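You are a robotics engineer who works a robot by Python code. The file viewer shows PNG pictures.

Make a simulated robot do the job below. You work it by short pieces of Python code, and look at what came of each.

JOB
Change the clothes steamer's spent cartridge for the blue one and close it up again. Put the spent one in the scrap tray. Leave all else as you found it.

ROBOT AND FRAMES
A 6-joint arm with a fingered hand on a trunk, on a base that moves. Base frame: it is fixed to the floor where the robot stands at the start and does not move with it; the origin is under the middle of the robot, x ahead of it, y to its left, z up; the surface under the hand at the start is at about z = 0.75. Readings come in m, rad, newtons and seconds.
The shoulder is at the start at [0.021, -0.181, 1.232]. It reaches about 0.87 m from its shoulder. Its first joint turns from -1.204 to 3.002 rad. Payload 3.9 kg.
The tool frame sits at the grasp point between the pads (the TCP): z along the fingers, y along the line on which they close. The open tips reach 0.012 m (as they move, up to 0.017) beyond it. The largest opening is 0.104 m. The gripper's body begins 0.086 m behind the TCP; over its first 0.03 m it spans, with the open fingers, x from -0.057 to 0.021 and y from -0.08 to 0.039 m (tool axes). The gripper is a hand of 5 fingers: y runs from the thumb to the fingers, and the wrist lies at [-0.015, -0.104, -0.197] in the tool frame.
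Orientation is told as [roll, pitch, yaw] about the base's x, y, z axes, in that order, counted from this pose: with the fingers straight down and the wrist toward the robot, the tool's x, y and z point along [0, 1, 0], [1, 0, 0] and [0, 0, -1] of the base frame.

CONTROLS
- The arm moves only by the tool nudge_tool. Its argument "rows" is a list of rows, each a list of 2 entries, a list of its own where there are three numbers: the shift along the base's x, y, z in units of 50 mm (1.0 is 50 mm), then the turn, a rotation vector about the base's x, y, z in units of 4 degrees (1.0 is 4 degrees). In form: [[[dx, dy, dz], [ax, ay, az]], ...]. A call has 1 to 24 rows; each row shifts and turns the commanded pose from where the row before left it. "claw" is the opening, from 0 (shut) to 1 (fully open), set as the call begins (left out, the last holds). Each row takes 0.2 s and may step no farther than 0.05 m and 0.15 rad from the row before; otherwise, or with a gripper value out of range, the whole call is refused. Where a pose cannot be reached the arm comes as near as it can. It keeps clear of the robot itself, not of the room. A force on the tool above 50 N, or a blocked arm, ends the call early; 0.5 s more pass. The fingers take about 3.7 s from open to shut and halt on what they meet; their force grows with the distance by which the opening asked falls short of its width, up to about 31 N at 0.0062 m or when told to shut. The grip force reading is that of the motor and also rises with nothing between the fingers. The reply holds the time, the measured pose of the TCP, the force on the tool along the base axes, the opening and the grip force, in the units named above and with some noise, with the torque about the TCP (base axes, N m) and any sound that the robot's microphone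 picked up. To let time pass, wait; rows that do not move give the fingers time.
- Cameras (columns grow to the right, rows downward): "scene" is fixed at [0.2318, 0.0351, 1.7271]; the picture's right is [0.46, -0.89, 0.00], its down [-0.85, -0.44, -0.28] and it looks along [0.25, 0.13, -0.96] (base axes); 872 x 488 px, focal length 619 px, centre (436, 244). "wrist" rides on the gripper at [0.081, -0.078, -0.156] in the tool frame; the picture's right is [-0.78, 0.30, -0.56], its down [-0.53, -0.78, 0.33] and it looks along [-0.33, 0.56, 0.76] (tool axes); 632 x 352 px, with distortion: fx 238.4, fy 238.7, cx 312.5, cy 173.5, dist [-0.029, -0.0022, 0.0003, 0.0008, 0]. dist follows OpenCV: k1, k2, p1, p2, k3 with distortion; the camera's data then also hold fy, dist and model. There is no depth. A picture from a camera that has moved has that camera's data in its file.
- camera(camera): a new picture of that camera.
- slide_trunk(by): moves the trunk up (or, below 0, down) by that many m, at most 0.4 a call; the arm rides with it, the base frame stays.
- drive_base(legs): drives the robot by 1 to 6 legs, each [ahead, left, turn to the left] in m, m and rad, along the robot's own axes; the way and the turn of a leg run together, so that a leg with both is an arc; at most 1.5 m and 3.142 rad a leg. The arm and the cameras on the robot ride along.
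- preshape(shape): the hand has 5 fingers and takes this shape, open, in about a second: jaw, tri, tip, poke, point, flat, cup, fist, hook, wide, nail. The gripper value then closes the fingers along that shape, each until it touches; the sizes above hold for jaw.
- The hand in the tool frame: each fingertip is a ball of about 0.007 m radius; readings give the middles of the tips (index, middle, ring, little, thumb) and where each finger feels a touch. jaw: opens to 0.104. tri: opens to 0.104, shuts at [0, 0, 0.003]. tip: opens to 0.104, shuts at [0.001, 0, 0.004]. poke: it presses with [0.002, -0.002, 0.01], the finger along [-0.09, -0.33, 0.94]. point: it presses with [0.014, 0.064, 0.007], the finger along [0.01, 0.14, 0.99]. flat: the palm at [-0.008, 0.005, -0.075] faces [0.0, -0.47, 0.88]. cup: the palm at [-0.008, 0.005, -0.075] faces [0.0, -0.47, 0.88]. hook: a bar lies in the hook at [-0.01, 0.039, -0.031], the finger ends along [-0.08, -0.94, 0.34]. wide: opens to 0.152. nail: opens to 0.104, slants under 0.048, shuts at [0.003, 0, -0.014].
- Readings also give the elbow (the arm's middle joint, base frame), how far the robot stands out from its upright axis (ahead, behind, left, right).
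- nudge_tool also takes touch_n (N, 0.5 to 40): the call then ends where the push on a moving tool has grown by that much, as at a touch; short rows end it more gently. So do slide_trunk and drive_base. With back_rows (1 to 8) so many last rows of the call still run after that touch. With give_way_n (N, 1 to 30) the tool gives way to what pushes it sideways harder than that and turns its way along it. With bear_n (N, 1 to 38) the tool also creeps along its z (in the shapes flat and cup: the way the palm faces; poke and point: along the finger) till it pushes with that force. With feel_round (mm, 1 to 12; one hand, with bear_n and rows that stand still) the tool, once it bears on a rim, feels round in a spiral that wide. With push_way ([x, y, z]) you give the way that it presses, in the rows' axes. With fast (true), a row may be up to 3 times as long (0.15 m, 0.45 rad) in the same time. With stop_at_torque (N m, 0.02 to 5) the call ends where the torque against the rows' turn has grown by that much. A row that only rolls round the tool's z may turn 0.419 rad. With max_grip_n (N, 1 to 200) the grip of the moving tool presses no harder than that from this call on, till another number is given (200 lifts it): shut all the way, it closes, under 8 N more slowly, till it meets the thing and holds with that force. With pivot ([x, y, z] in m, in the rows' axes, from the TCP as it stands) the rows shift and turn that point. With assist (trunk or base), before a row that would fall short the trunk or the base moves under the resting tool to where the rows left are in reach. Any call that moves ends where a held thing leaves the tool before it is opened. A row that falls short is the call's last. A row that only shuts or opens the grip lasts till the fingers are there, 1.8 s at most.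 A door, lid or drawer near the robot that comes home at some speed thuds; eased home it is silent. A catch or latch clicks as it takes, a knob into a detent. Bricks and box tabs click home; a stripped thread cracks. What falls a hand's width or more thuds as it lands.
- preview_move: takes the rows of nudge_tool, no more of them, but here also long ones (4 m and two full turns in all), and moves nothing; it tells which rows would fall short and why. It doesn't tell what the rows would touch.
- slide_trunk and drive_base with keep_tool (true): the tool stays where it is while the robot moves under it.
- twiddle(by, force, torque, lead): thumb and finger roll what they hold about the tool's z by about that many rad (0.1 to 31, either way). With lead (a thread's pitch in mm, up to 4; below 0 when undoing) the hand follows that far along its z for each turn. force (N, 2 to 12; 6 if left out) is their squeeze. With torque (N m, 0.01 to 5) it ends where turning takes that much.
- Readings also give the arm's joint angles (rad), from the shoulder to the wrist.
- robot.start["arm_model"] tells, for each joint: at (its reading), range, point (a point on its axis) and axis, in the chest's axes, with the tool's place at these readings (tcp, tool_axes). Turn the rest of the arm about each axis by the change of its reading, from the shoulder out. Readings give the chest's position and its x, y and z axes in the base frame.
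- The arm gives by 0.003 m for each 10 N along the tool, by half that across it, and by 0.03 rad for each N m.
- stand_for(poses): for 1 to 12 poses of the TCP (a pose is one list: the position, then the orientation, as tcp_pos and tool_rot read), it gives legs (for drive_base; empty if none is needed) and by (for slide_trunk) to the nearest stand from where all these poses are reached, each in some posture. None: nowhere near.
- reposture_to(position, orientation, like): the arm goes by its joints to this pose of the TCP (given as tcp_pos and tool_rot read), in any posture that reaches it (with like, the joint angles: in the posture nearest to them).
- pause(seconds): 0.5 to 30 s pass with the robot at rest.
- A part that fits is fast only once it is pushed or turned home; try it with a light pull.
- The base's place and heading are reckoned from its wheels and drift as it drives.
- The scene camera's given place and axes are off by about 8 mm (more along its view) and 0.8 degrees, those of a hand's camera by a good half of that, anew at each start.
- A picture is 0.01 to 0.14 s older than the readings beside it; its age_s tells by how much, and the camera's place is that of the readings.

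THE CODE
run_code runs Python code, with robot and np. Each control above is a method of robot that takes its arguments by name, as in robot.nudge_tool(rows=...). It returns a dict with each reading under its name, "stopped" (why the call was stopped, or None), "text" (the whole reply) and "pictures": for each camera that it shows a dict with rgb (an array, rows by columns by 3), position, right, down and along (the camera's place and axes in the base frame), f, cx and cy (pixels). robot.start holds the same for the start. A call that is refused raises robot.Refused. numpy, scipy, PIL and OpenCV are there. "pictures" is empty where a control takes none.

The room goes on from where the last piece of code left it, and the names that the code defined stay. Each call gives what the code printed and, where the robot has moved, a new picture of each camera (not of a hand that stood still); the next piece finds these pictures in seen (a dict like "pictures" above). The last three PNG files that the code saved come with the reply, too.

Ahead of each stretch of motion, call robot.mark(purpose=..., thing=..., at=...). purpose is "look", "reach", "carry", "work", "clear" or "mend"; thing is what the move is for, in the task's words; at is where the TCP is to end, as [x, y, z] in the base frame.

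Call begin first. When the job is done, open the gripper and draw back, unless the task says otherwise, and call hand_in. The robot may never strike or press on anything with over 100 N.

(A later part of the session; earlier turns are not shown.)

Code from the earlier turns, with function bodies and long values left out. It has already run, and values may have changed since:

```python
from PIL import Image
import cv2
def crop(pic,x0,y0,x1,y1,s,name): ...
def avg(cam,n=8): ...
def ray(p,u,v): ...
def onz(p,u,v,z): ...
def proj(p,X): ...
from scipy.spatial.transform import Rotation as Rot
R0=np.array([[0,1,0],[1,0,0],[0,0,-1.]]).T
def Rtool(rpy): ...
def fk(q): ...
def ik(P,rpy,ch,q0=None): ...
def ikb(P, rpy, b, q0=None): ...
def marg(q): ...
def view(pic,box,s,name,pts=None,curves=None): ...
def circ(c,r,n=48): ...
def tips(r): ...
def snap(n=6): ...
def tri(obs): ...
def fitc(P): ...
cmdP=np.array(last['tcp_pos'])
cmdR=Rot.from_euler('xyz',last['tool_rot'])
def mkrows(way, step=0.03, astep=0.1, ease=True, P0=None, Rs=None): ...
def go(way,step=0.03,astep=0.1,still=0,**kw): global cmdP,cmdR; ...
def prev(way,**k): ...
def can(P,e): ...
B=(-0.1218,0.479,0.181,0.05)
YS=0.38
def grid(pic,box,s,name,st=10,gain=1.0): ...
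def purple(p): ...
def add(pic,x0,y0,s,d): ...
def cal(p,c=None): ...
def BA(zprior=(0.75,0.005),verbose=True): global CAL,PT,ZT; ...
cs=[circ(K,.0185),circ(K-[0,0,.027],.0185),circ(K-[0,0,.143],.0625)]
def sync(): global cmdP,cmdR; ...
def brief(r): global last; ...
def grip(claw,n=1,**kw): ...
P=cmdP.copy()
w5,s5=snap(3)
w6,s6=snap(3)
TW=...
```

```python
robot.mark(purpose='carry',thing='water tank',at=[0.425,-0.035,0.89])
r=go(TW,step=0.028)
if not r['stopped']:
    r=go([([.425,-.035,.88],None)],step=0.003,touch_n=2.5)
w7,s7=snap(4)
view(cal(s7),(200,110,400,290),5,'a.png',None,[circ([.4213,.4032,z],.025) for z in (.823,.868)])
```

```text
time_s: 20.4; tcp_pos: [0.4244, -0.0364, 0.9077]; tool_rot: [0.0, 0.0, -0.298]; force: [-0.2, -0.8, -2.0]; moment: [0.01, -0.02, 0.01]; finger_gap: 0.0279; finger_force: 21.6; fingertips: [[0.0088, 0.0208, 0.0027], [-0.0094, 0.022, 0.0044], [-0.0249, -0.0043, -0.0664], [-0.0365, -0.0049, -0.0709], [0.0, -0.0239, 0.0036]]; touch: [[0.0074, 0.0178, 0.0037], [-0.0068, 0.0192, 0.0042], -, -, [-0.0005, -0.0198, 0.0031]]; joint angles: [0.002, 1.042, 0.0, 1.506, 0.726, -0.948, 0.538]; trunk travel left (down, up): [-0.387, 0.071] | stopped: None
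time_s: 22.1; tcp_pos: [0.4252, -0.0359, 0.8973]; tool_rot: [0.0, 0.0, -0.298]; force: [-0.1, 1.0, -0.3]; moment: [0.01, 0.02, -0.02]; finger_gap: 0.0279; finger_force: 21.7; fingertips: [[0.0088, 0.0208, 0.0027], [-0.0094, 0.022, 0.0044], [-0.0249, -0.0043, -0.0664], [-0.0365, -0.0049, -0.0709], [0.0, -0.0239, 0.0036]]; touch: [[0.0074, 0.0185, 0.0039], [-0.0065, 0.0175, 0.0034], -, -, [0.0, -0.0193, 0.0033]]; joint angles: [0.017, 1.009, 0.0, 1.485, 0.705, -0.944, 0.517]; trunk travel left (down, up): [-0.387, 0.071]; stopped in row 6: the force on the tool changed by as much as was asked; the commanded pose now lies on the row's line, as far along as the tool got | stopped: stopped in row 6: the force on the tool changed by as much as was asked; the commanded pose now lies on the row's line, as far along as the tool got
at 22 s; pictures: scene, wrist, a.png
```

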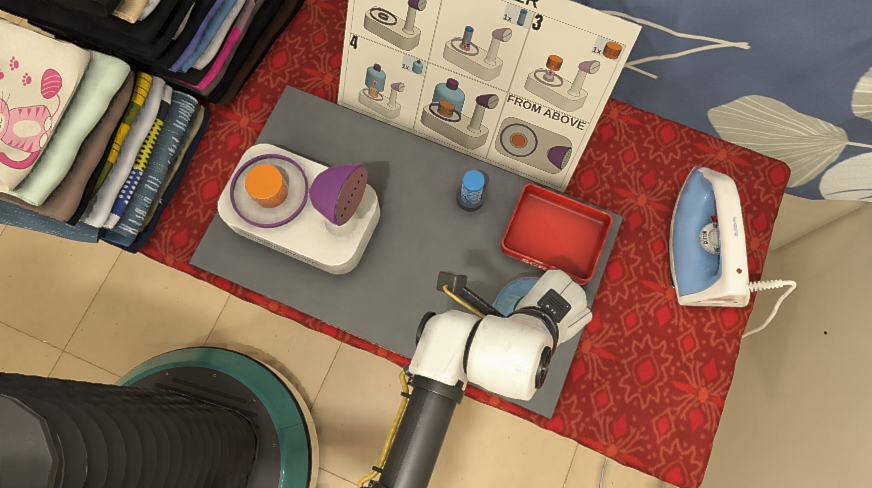

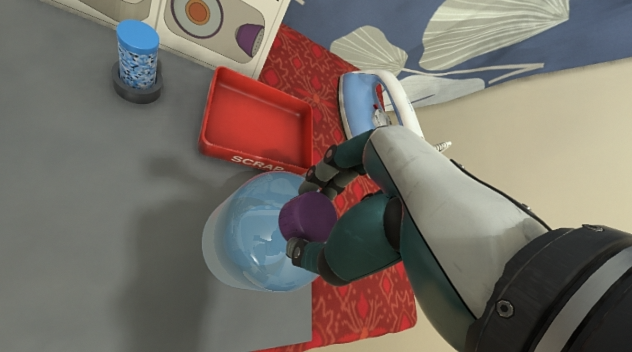

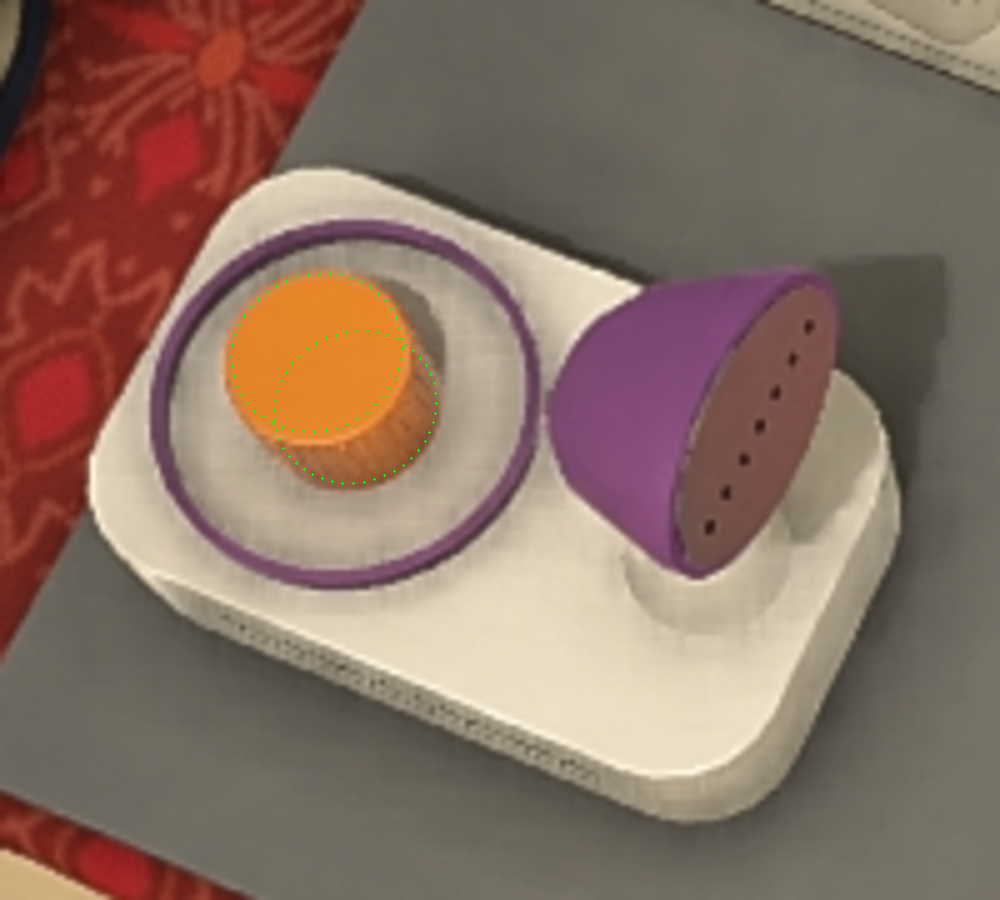

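```python
TANK_P=(np.array(last['tcp_pos']),np.array(last['tool_rot']))
C=PT['ctop']
view(cal(w7),(90,0,330,200),5,'a.png',None,[circ(C,.016),circ([C[0],C[1],.754],.023)])
view(cal(w7),(180,150,440,352),4,'b.png',None,[circ([.4245,-.0362,.755],.054),circ([.4245,-.0362,.906],.019)])
# simple clearance model: spheres on the hand (tool frame) against obstacle points
def seg(a,b,r,n=5): return [(*(np.array(a)+t*(np.array(b)-np.array(a))),r) for t in np.linspace(0,1,n)]
def handsph(half=.035):
    s=seg([0,-half,0],[0,-half-.01,-.04],.011)+seg([0,-half-.01,-.04],[0,-.035,-.09],.022)
    for x in (.008,-.01): s+=seg([x,half,0],[x*1.4,half+.015,-.05],.01)+seg([x*1.4,half+.015,-.05],[x*1.4,.025,-.09],.012)
    s+=seg([-.03,.02,-.055],[-.048,.01,-.06],.018)+seg([-.035,.01,-.095],[-.03,-.06,-.13],.027)+seg([0,.01,-.1],[0,-.06,-.135],.027)
    s+=seg([-.015,-.065,-.15],[-.015,-.13,-.24],.045)+[(.088,-.088,-.168,.033)]+seg([.085,-.09,-.17],[.02,-.09,-.17],.012)
    return np.array(s)
def blob(pts,n=600):
    pts=np.array(pts); w=np.random.default_rng(0).dirichlet(np.ones(len(pts))*.15,n); return np.r_[pts,w@pts]
def cyl(c,r,z0,z1): return np.concatenate([circ([c[0],c[1],z],r,16) for z in np.linspace(z0,z1,8)]+[[[c[0],c[1],z1]]])
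OB=dict(head=blob([[.416,.305,.96],[.424,.30,.985],[.45,.29,.97],[.40,.29,.97],[.478,.252,.975],[.386,.238,.975],[.432,.245,1.005],[.41,.245,1.0],[.455,.25,1.0],[.432,.232,.945]]),stem=cyl([.426,.28],.022,.82,.95),
 base=np.array([[x,y,.82] for x in np.linspace(.355,.495,12) for y in np.linspace(.235,.48,18)]),blue=cyl(C,.017,.76,.84),
 tank=np.r_[cyl([.425,-.036],.055,.76,.86),cyl([.425,-.036],.02,.87,.907)],
 card=np.array([[.66-.07*y+.55*(z-.75),y,z] for y in np.linspace(0,.42,20) for z in np.linspace(.75,1.02,20)]))
def clear(way,half=.035,held=None,skip=(),P0=None,Rs=None,step=.03):
    P=(cmdP if P0 is None else np.array(P0)).copy(); Rr=cmdR if Rs is None else Rs
    rows,_=mkrows(way,step,P0=P,Rs=Rr); H=handsph(half)
    if held: H=np.r_[H,seg([0,0,0],[0,0,held[1]-held[0]*.6],held[0])]
    best={k:(9,0) for k in OB if k not in skip}
    for i,(d,a) in enumerate(rows):
        for _ in range(3):
            P=P+np.array(d)*.05/3; Rr=Rot.from_rotvec(np.radians(np.array(a)*4)/3)*Rr
            X=P+H[:,:3]@(Rr.as_matrix()@R0).T
            for k in best:
                m=(np.linalg.norm(X[:,None]-OB[k][None],axis=2)-H[:,3:]).min()
                if m<best[k][0]: best[k]=(round(float(m),3),i+1)
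    print(len(rows),'rows',best)
WAY=[([.432,-.025,.945],[0,0,-.3]),([.51,.13,1.0],[0,0,.05]),([.525,.27,1.015],[0,0,.25]),([.455,.385,.97],[0,0,YS]),([.421,.404,.90],[0,0,YS])]
clear(WAY,half=.047); prev(WAY)
```

```text
21 rows {'head': (0.017, 13), 'stem': (0.046, 16), 'base': (0.069, 21), 'blue': (0.146, 7), 'tank': (0.015, 1), 'card': (0.177, 13)}
every row is in reach
fingertips at the last pose, as now bent (base frame): [[0.437, 0.421, 0.895], [0.444, 0.405, 0.895], [0.426, 0.38, 0.965], [0.43, 0.369, 0.97], [0.398, 0.396, 0.896]]
at 22 s; pictures: scene, wrist, a.png, b.png
```

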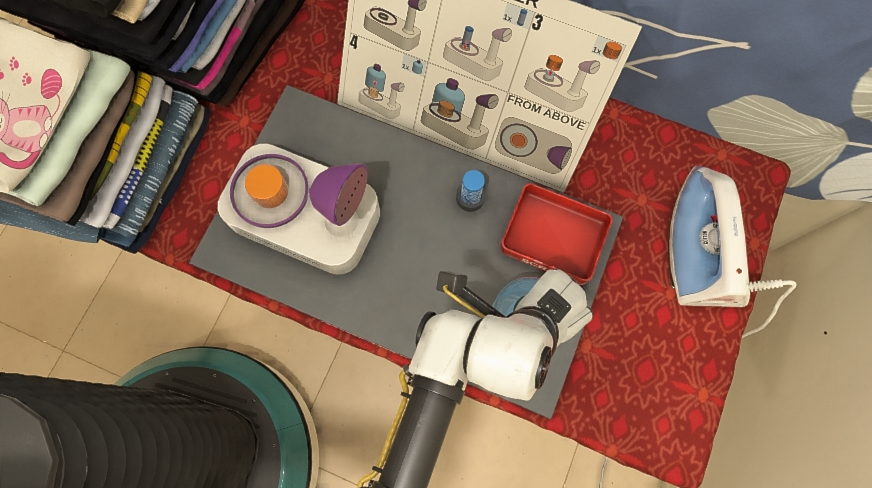

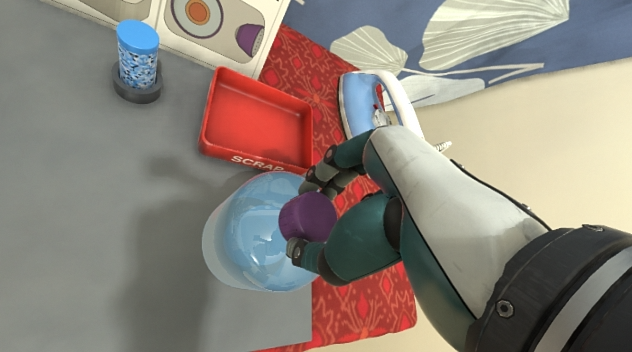

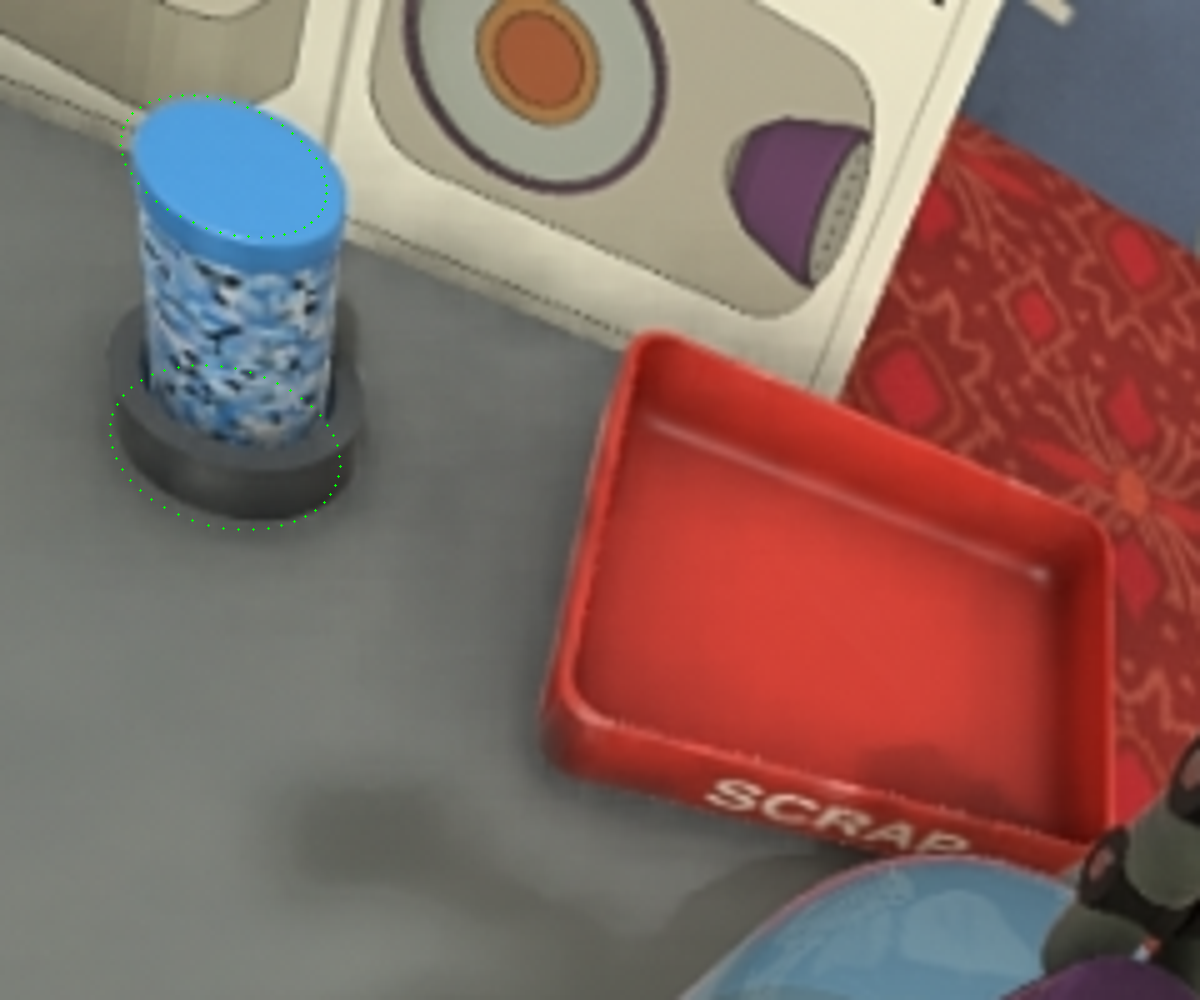

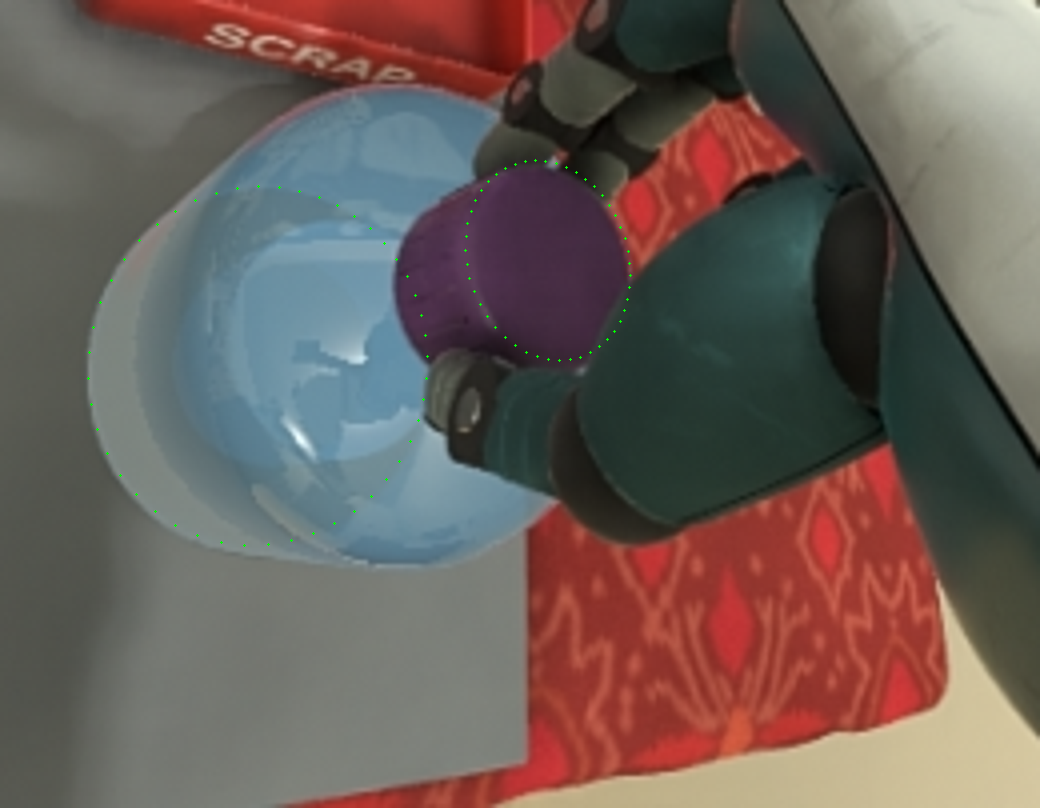

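```python
robot.mark(purpose='clear',thing='water tank',at=[0.43,-0.03,0.945])
r=grip(0.58)
robot.mark(purpose='reach',thing='orange cartridge cap',at=[0.421,0.404,0.853])
WAY=[([.43,-.03,.945],[0,0,-.3]),([.515,.13,1.0],[0,0,.05]),([.54,.27,1.02],[0,0,.25]),([.46,.385,.975],[0,0,YS]),([.421,.404,.895],[0,0,YS])]
r=go(WAY,step=0.033,claw=0.75)
w8,s8=snap(4)
capc=[circ([.4213,.4032,z],.026) for z in (.82,.868)]
view(cal(w8),(200,130,400,330),5,'a.png',tips(r),capc)
```

```text
time_s: 23.6; tcp_pos: [0.4254, -0.0361, 0.8976]; tool_rot: [0.0, 0.0, -0.298]; force: [0.0, 0.3, -0.2]; mean force: [0.16, 0.06, 0.07]; moment: [0.04, 0.0, -0.02]; finger_gap: 0.0608; finger_force: 0.1; fingertips: [[0.009, 0.0382, 0.0039], [-0.0092, 0.0372, 0.0038], [-0.0251, -0.0064, -0.056], [-0.0363, -0.0095, -0.0616], [0.0, -0.0395, 0.0028]]; joint angles: [0.017, 1.009, 0.0, 1.485, 0.703, -0.944, 0.517]; trunk travel left (down, up): [-0.387, 0.071] | stopped: None
time_s: 28.1; tcp_pos: [0.4201, 0.4054, 0.8937]; tool_rot: [-0.002, 0.003, 0.379]; force: [-0.3, 0.3, 0.4]; moment: [-0.03, -0.02, 0.0]; finger_gap: 0.0775; finger_force: 0.1; fingertips: [[0.0097, 0.0467, 0.0031], [-0.0082, 0.0466, 0.0037], [-0.0256, -0.007, -0.0543], [-0.0363, -0.0095, -0.0616], [0.0003, -0.0468, 0.0029]]; joint angles: [0.302, -0.126, 0.0, 1.794, -0.007, -1.449, -0.199]; trunk travel left (down, up): [-0.387, 0.071] | stopped: None
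at 28 s; pictures: scene, wrist, a.png
```

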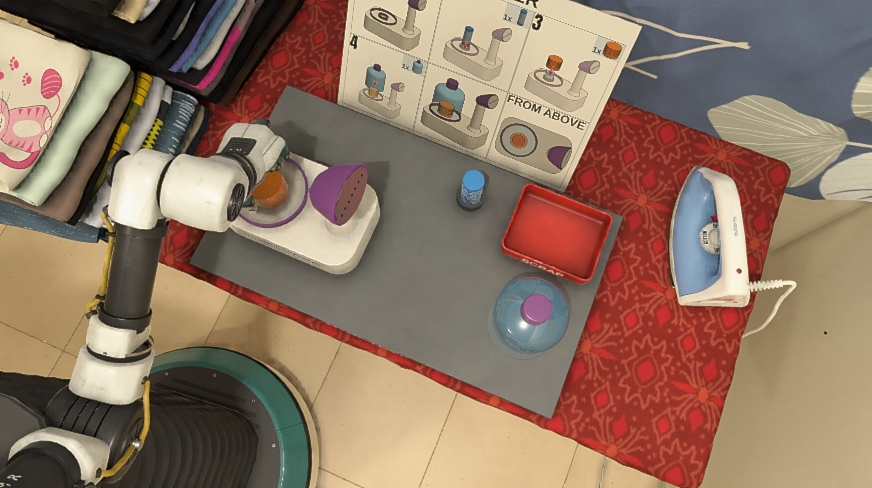

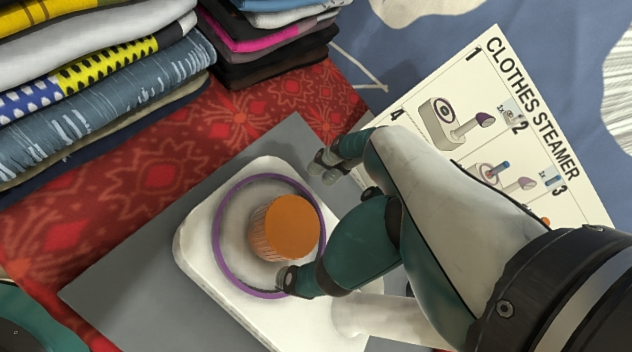

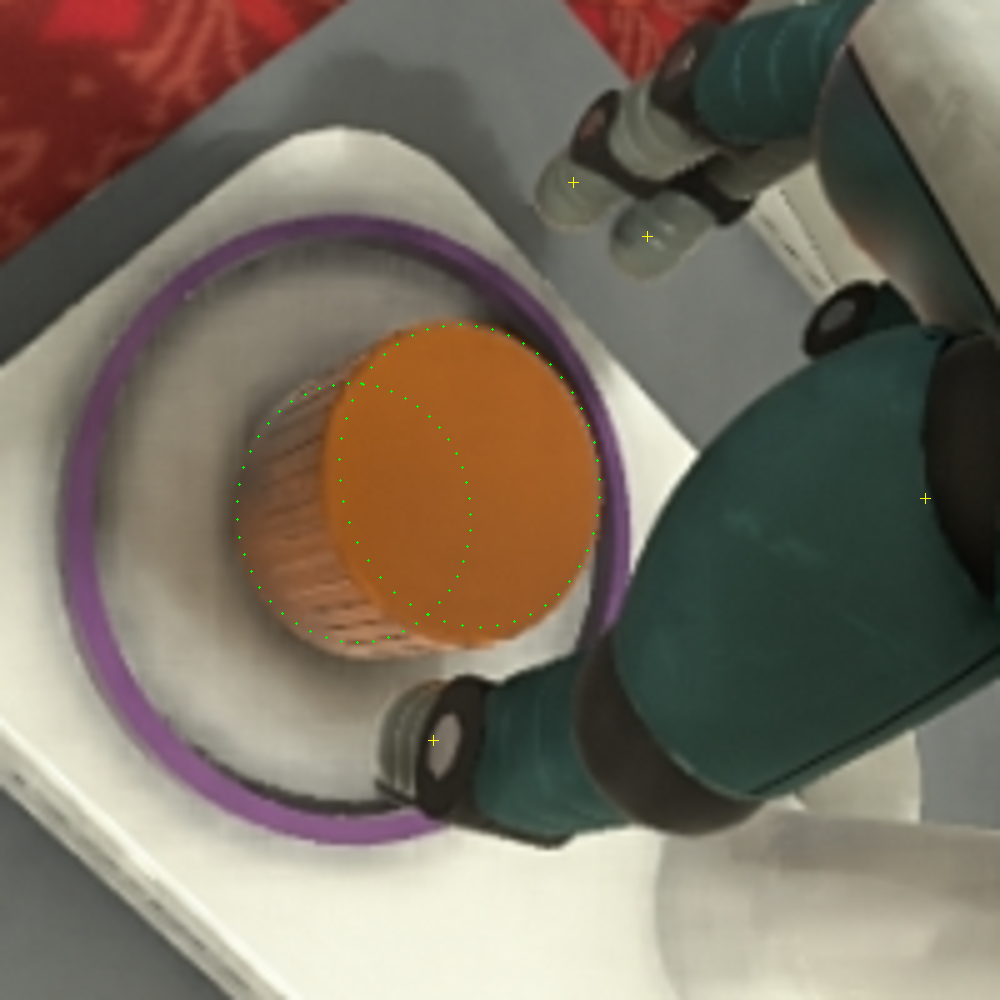

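```python
print(tri([(cal(w8),200+463/5,130+483/5),(cal(s7),200+319/5,110+358/5)]))
sync()
r=go([([.420,.4036,.855],None)],step=0.015)
r=grip(0,n=3,max_grip_n=22)
CAP_G=(np.array(r['tcp_pos']),np.array(r['tool_rot']))
w9,s9=snap(3)
P=cmdP.copy()
robot.mark(purpose='work',thing='orange cartridge cap',at=(P+[0,0,.02]).tolist())
r=go([(P+[0,0,.02],None)],step=0.004,touch_n=12)
w10,s10=snap(3)
view(cal(w9),(200,130,400,330),4,'a.png',tips(w9['r']),capc)
view(cal(w10),(200,130,400,330),4,'b.png',tips(r),capc)
view(cal(s10),(200,110,400,290),4,'c.png',None,capc)
```

```text
(array([0.4201, 0.4029, 0.8645]), [0.0008, 0.0008])
time_s: 29.6; tcp_pos: [0.4202, 0.4018, 0.8563]; tool_rot: [-0.002, 0.003, 0.379]; force: [0.2, 0.5, 0.0]; moment: [0.03, 0.03, 0.0]; finger_gap: 0.0775; finger_force: 0.0; fingertips: [[0.0097, 0.0467, 0.0031], [-0.0082, 0.0466, 0.0037], [-0.0256, -0.007, -0.0543], [-0.0363, -0.0095, -0.0616], [0.0003, -0.0468, 0.0029]]; joint angles: [0.262, -0.108, 0.0, 1.723, 0.014, -1.337, -0.201]; trunk travel left (down, up): [-0.387, 0.071] | stopped: None
time_s: 32.5; tcp_pos: [0.42, 0.402, 0.8563]; tool_rot: [-0.002, 0.001, 0.379]; force: [2.9, 1.8, 0.8]; mean force: [0.43, 0.38, -0.13]; moment: [0.0, -0.04, 0.03]; finger_gap: 0.0431; finger_force: 22.7; fingertips: [[0.0079, 0.0304, 0.004], [-0.0086, 0.0308, 0.0044], [-0.0252, -0.0057, -0.0654], [-0.0368, -0.0063, -0.0699], [-0.0003, -0.03, 0.0033]]; touch: [[0.0088, 0.0258, 0.0037], [-0.0077, 0.0265, 0.0035], -, -, [-0.0002, -0.0256, 0.0025]]; joint angles: [0.26, -0.108, 0.0, 1.726, 0.014, -1.335, -0.202]; trunk travel left (down, up): [-0.387, 0.071] | stopped: None
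time_s: 33.9; tcp_pos: [0.4191, 0.4023, 0.8563]; tool_rot: [-0.002, 0.003, 0.38]; force: [0.3, 1.2, -2.7]; moment: [0.03, -0.01, 0.09]; finger_gap: 0.0421; finger_force: 21.6; fingertips: [[0.009, 0.0291, 0.005], [-0.0086, 0.0308, 0.0044], [-0.0248, -0.0036, -0.0663], [-0.0371, -0.0048, -0.0713], [-0.0003, -0.03, 0.0033]]; touch: [[0.0082, 0.0259, 0.0047], [-0.008, 0.0276, 0.0046], -, -, [-0.0003, -0.026, 0.0019]]; joint angles: [0.26, -0.108, 0.0, 1.73, 0.016, -1.342, -0.202]; trunk travel left (down, up): [-0.386, 0.071]; stopped in row 5: the force on the tool changed by as much as was asked; the commanded pose now lies on the row's line, as far along as the tool got | stopped: stopped in row 5: the force on the tool changed by as much as was asked; the commanded pose now lies on the row's line, as far along as the tool got
at 34 s; pictures: scene, wrist, a.png, b.png, c.png
```

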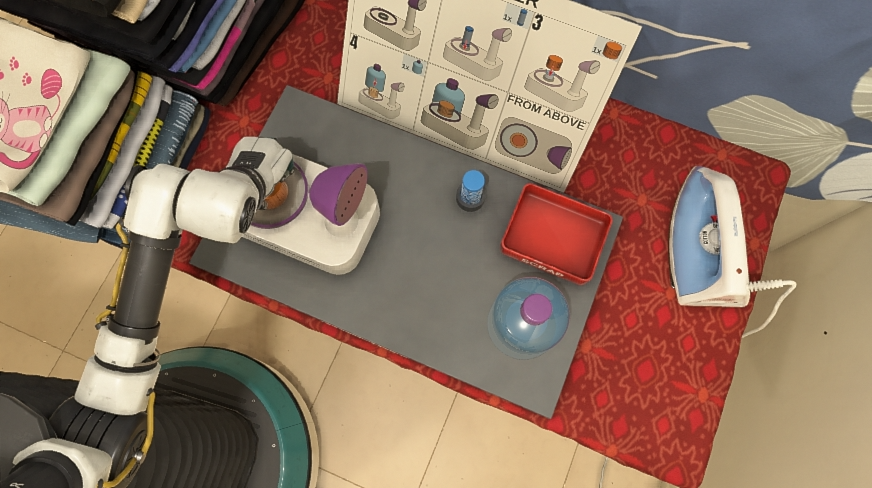

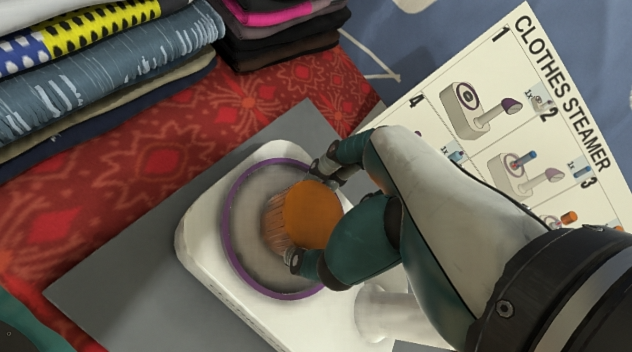

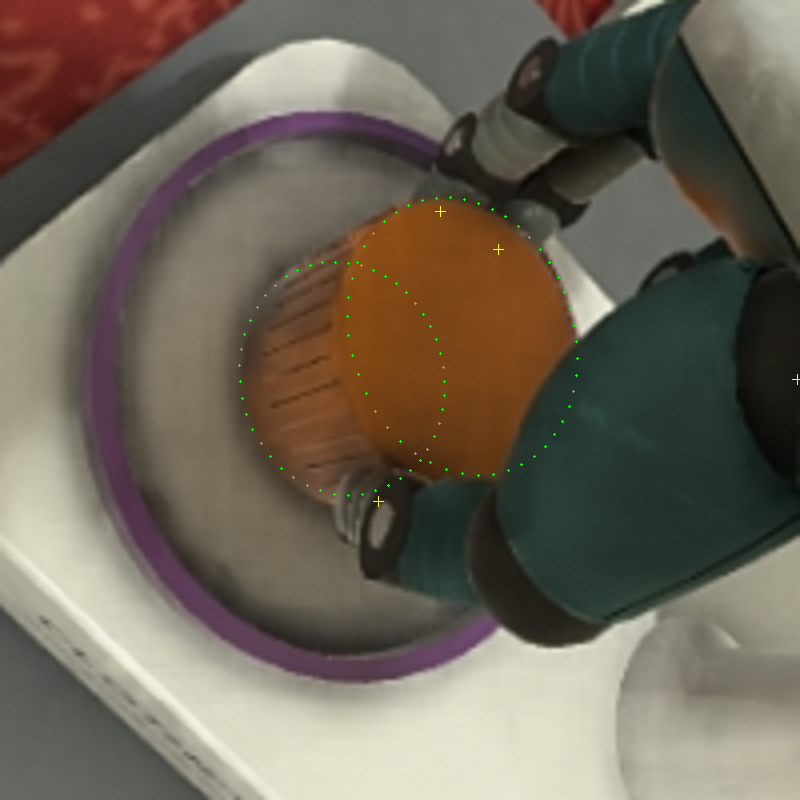

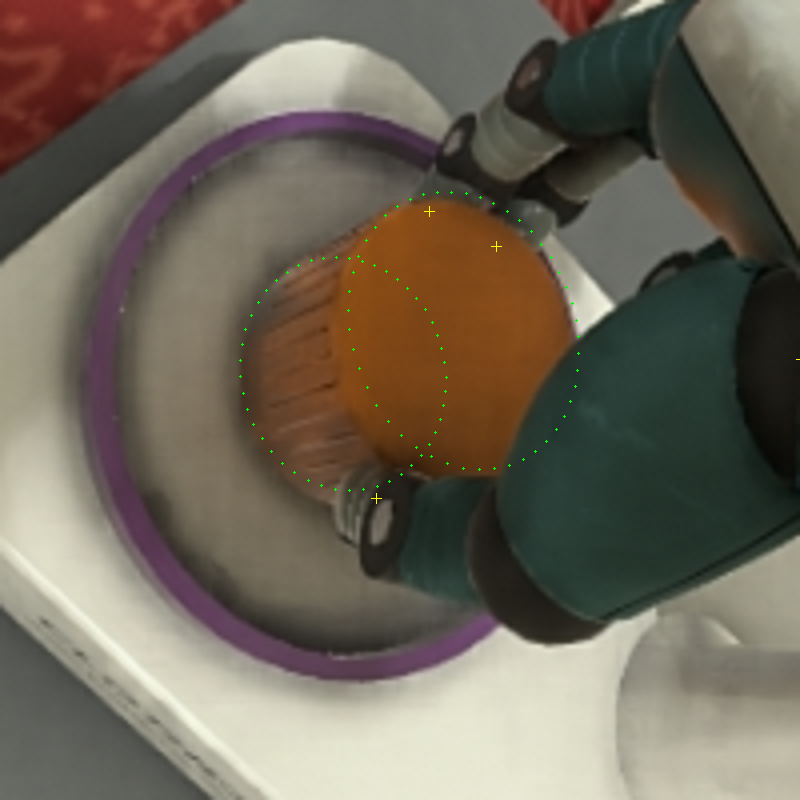

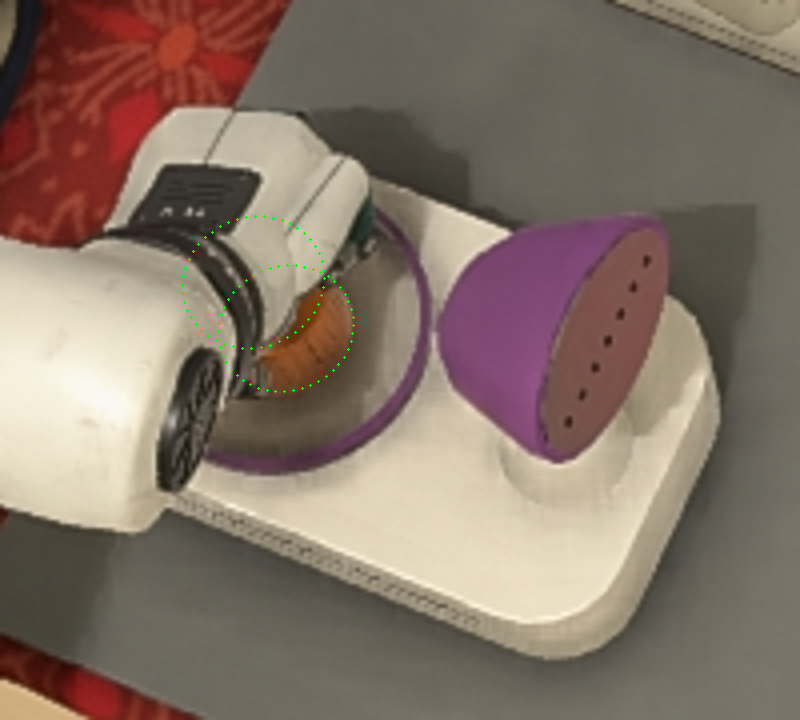

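```python
sA=avg('scene',16)
im=cv2.resize(sA['rgb'][40:115,520:610],None,fx=12,fy=12,interpolation=cv2.INTER_LANCZOS4); Image.fromarray(im).save('a.png')
wA=avg('wrist',12)
im=cv2.resize(wA['rgb'][70:230,440:620],None,fx=7,fy=7,interpolation=cv2.INTER_LANCZOS4); Image.fromarray(im).save('b.png')
def shift(a,b,box):
    x0,y0,x1,y1=box; g=lambda p:cv2.cvtColor(p['rgb'],cv2.COLOR_RGB2GRAY)[y0:y1,x0:x1].astype(np.float32)
    M=np.eye(2,3,dtype=np.float32); return cv2.findTransformECC(g(a),g(b),M,cv2.MOTION_TRANSLATION)[1][:,2]
print('steamer shift px',shift(s7,sA,(320,160,385,280)))
for yaw in (.5,.6,.7,.8,.9,1.0): print(yaw,end=' '); clear([(cmdP,[0,0,yaw])],half=.03,skip=('tank','card','blue'))
for yaw in (.3,.25,.2,.1,0,-.2): print(yaw,can(cmdP,[0,0,yaw]))
```

```text
steamer shift px [-0.1528  0.3145]
0.5 3 rows {'head': (0.029, 3), 'stem': (0.037, 3), 'base': (0.026, 3)}
0.6 4 rows {'head': (0.026, 4), 'stem': (0.034, 4), 'base': (0.026, 4)}
0.7 5 rows {'head': (0.022, 5), 'stem': (0.032, 5), 'base': (0.026, 5)}
0.8 6 rows {'head': (0.017, 6), 'stem': (0.029, 6), 'base': (0.026, 6)}
0.9 7 rows {'head': (0.013, 7), 'stem': (0.026, 7), 'base': (0.026, 7)}
1.0 8 rows {'head': (0.008, 8), 'stem': (0.024, 8), 'base': (0.025, 8)}
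0.3 every row is in reach
0.25 every row is in reach
0.2 every row is in reach
0.1 would fall short: row 1 (row 1: the arm would meet the robot's body; short by 0.0 m and 0.087 rad; no clear posture reaches the la
0 would fall short: row 1 (row 1: the arm would meet the robot's body; short by 0.0 m and 0.192 rad; no clear posture reaches the la
-0.2 would fall short: row 1 (row 1: the arm would meet the robot's body; short by 0.0 m and 0.401 rad; no clear posture reaches the la
at 34 s; pictures: scene, wrist, a.png, b.png
```

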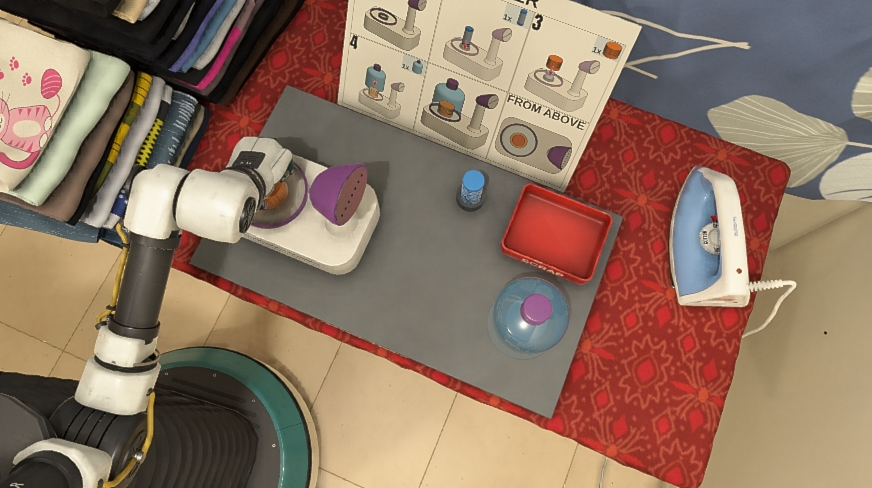

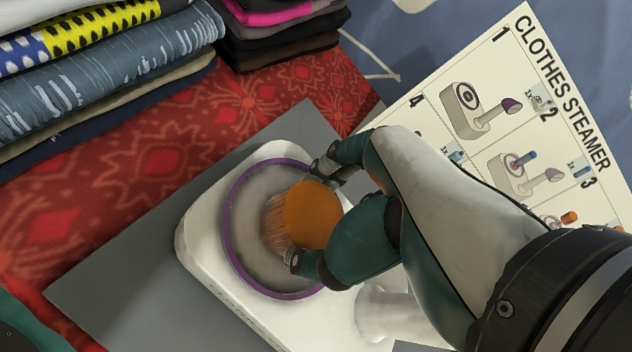

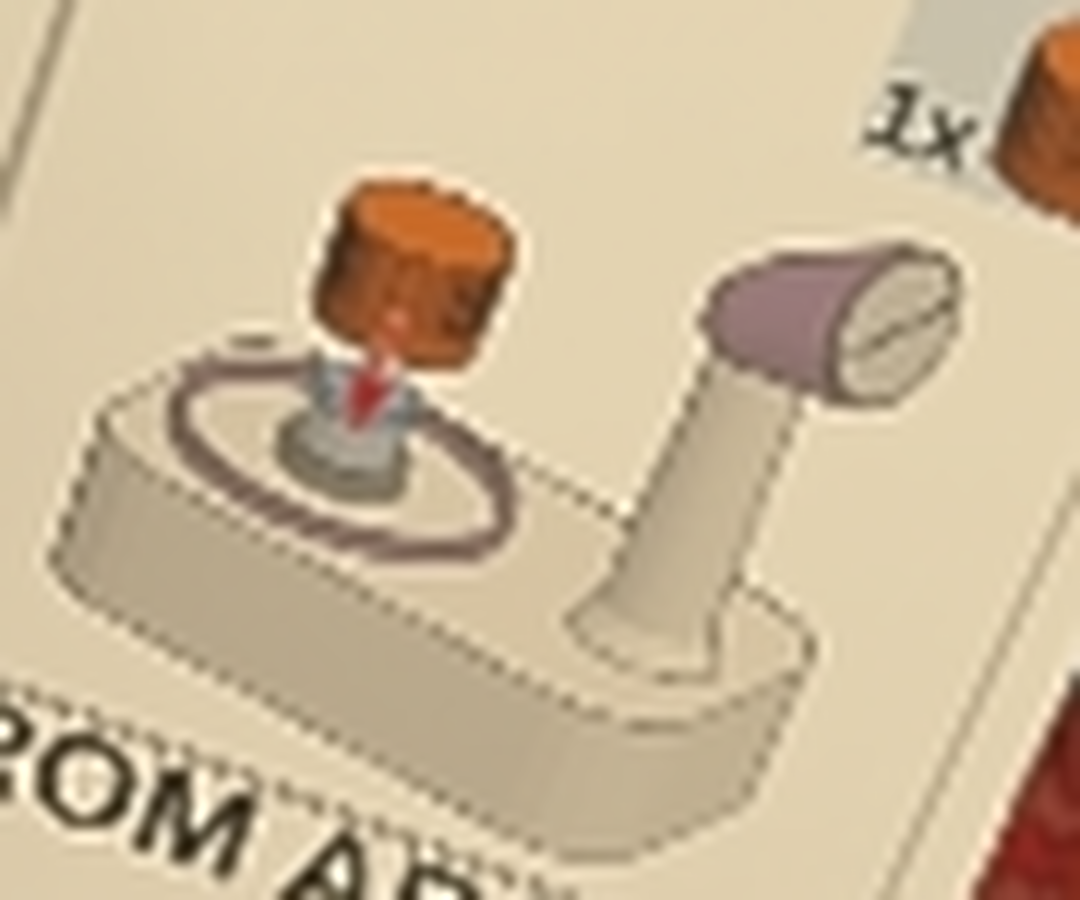

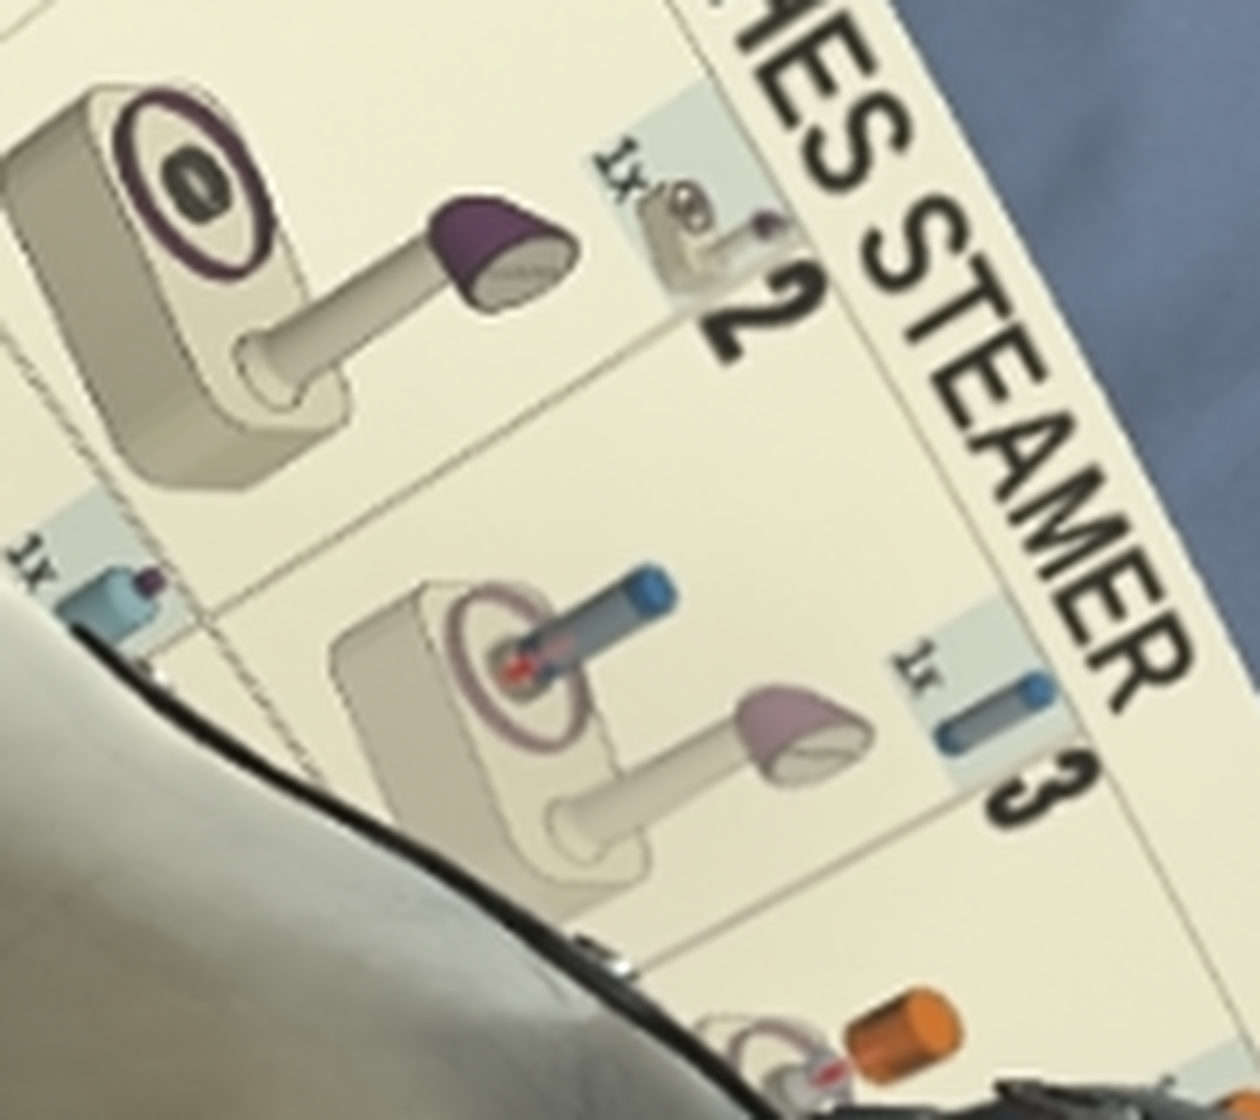

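```python
print(shift(s7,s8,(320,160,385,280)),shift(s7,s9,(320,160,385,280)))
robot.mark(purpose='work',thing='orange cartridge cap',at=cmdP.tolist())
r=go([(cmdP.copy(),[0,0,.78])],astep=0.04,stop_at_torque=0.5)
w11,s11=snap(4)
print('steamer shift px',shift(s7,s11,(320,160,385,280)))
view(cal(w11),(200,130,400,330),4,'b.png',tips(r),capc)
view(cal(s11),(200,110,400,290),4,'c.png',None,capc)
```

```text
[0.0348 0.064 ] [0.0249 0.0884]
time_s: 36.9; tcp_pos: [0.4193, 0.4031, 0.8561]; tool_rot: [0.005, -0.004, 0.774]; force: [-3.9, 1.1, -3.6]; moment: [-0.02, 0.01, -0.09]; finger_gap: 0.042; finger_force: 21.4; fingertips: [[0.0088, 0.0292, 0.0039], [-0.008, 0.0317, 0.0041], [-0.0248, -0.0036, -0.0663], [-0.0371, -0.0048, -0.0713], [-0.0026, -0.0311, 0.0027]]; touch: [[0.0087, 0.024, 0.0037], [-0.0086, 0.0266, 0.0038], -, -, [-0.0021, -0.0261, 0.0023]]; joint angles: [0.312, 0.016, 0.0, 1.7, 0.363, -1.445, -0.532]; trunk travel left (down, up): [-0.386, 0.071] | stopped: None
steamer shift px [-0.153   0.2462]
at 37 s; pictures: scene, wrist, b.png, c.png
```

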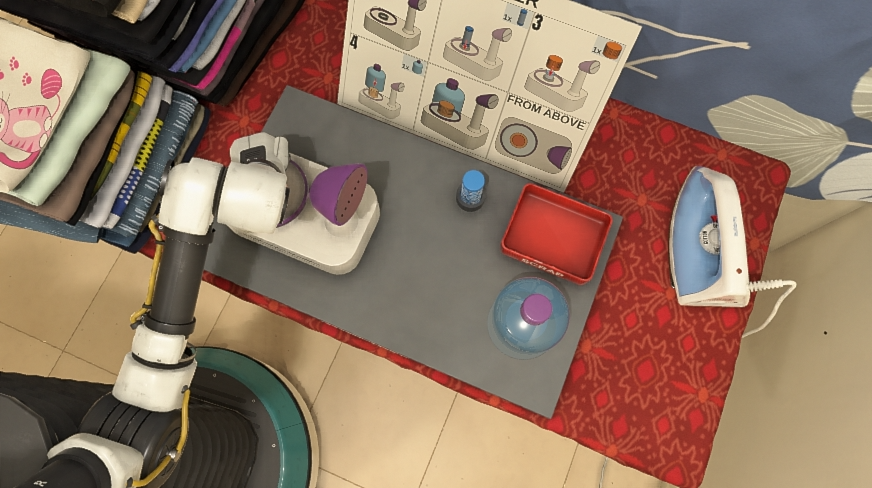

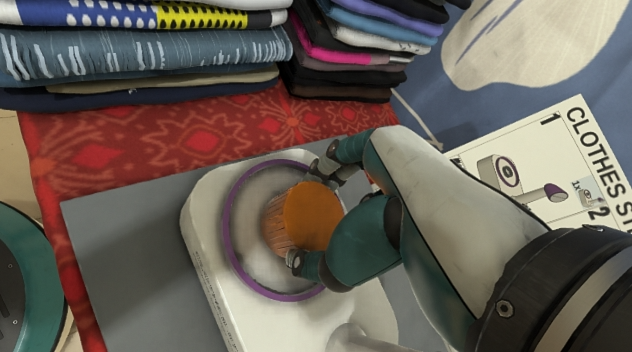

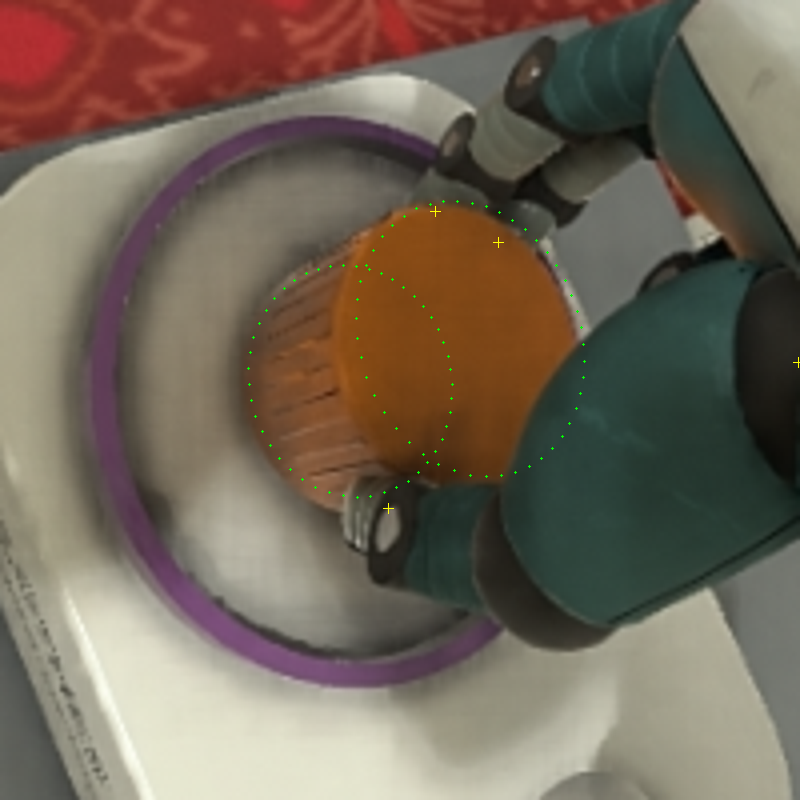

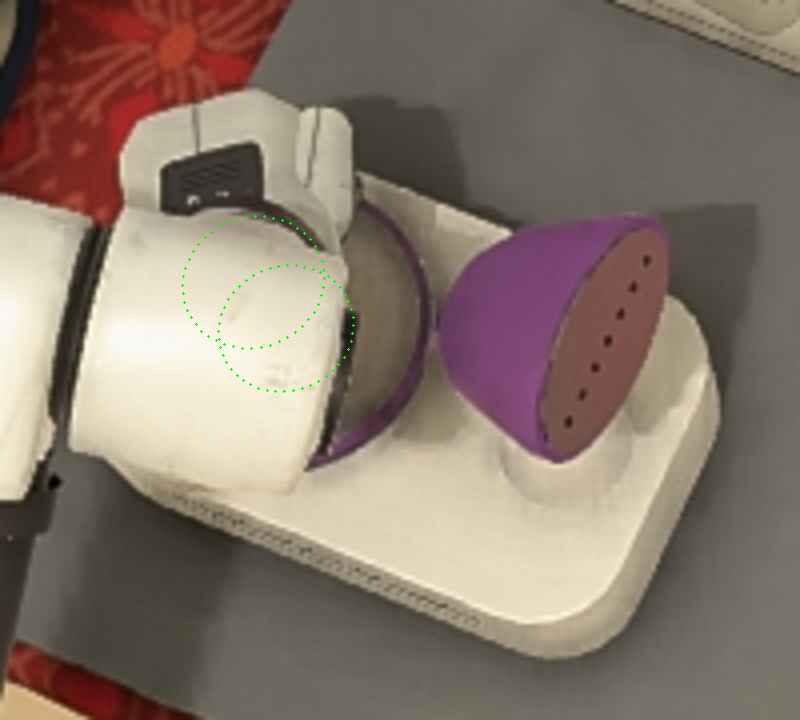

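```python
P=cmdP.copy()
robot.mark(purpose='work',thing='orange cartridge cap',at=(P+[0,0,.006]).tolist())
r=go([(P+[-.0005,0,.006],None)],step=0.0015,still=3)
w12,s12=snap(4)
print('steamer shift px',shift(s11,s12,(320,160,385,280)),shift(s11,s12,(240,232,300,262)),shift(s11,s12,(305,160,370,215)))
view(cal(w11),(160,120,420,352),4,'a.png',tips(r),capc)
view(cal(w12),(160,120,420,352),4,'b.png',tips(r),capc)
```

```text
time_s: 38.8; tcp_pos: [0.4203, 0.4021, 0.8584]; tool_rot: [0.001, -0.004, 0.779]; force: [-1.0, 0.2, -14.7]; mean force: [0.17, 0.32, -14.58]; moment: [0.03, -0.06, 0.04]; finger_gap: 0.0407; finger_force: 22.0; fingertips: [[0.0088, 0.0292, 0.0039], [-0.0089, 0.0304, 0.0035], [-0.0248, -0.0036, -0.0663], [-0.0371, -0.0048, -0.0713], [-0.0026, -0.0311, 0.0027]]; touch: [[0.0086, 0.0249, 0.004], [-0.0085, 0.027, 0.0037], -, -, [-0.0013, -0.0265, 0.0018]]; joint angles: [0.311, 0.017, 0.0, 1.714, 0.365, -1.454, -0.532]; trunk travel left (down, up): [-0.386, 0.071] | stopped: None
steamer shift px [0.4285 0.1714] [-0.1445 -0.1532] [0.8326 0.2812]
at 39 s; pictures: scene, wrist, a.png, b.png
```

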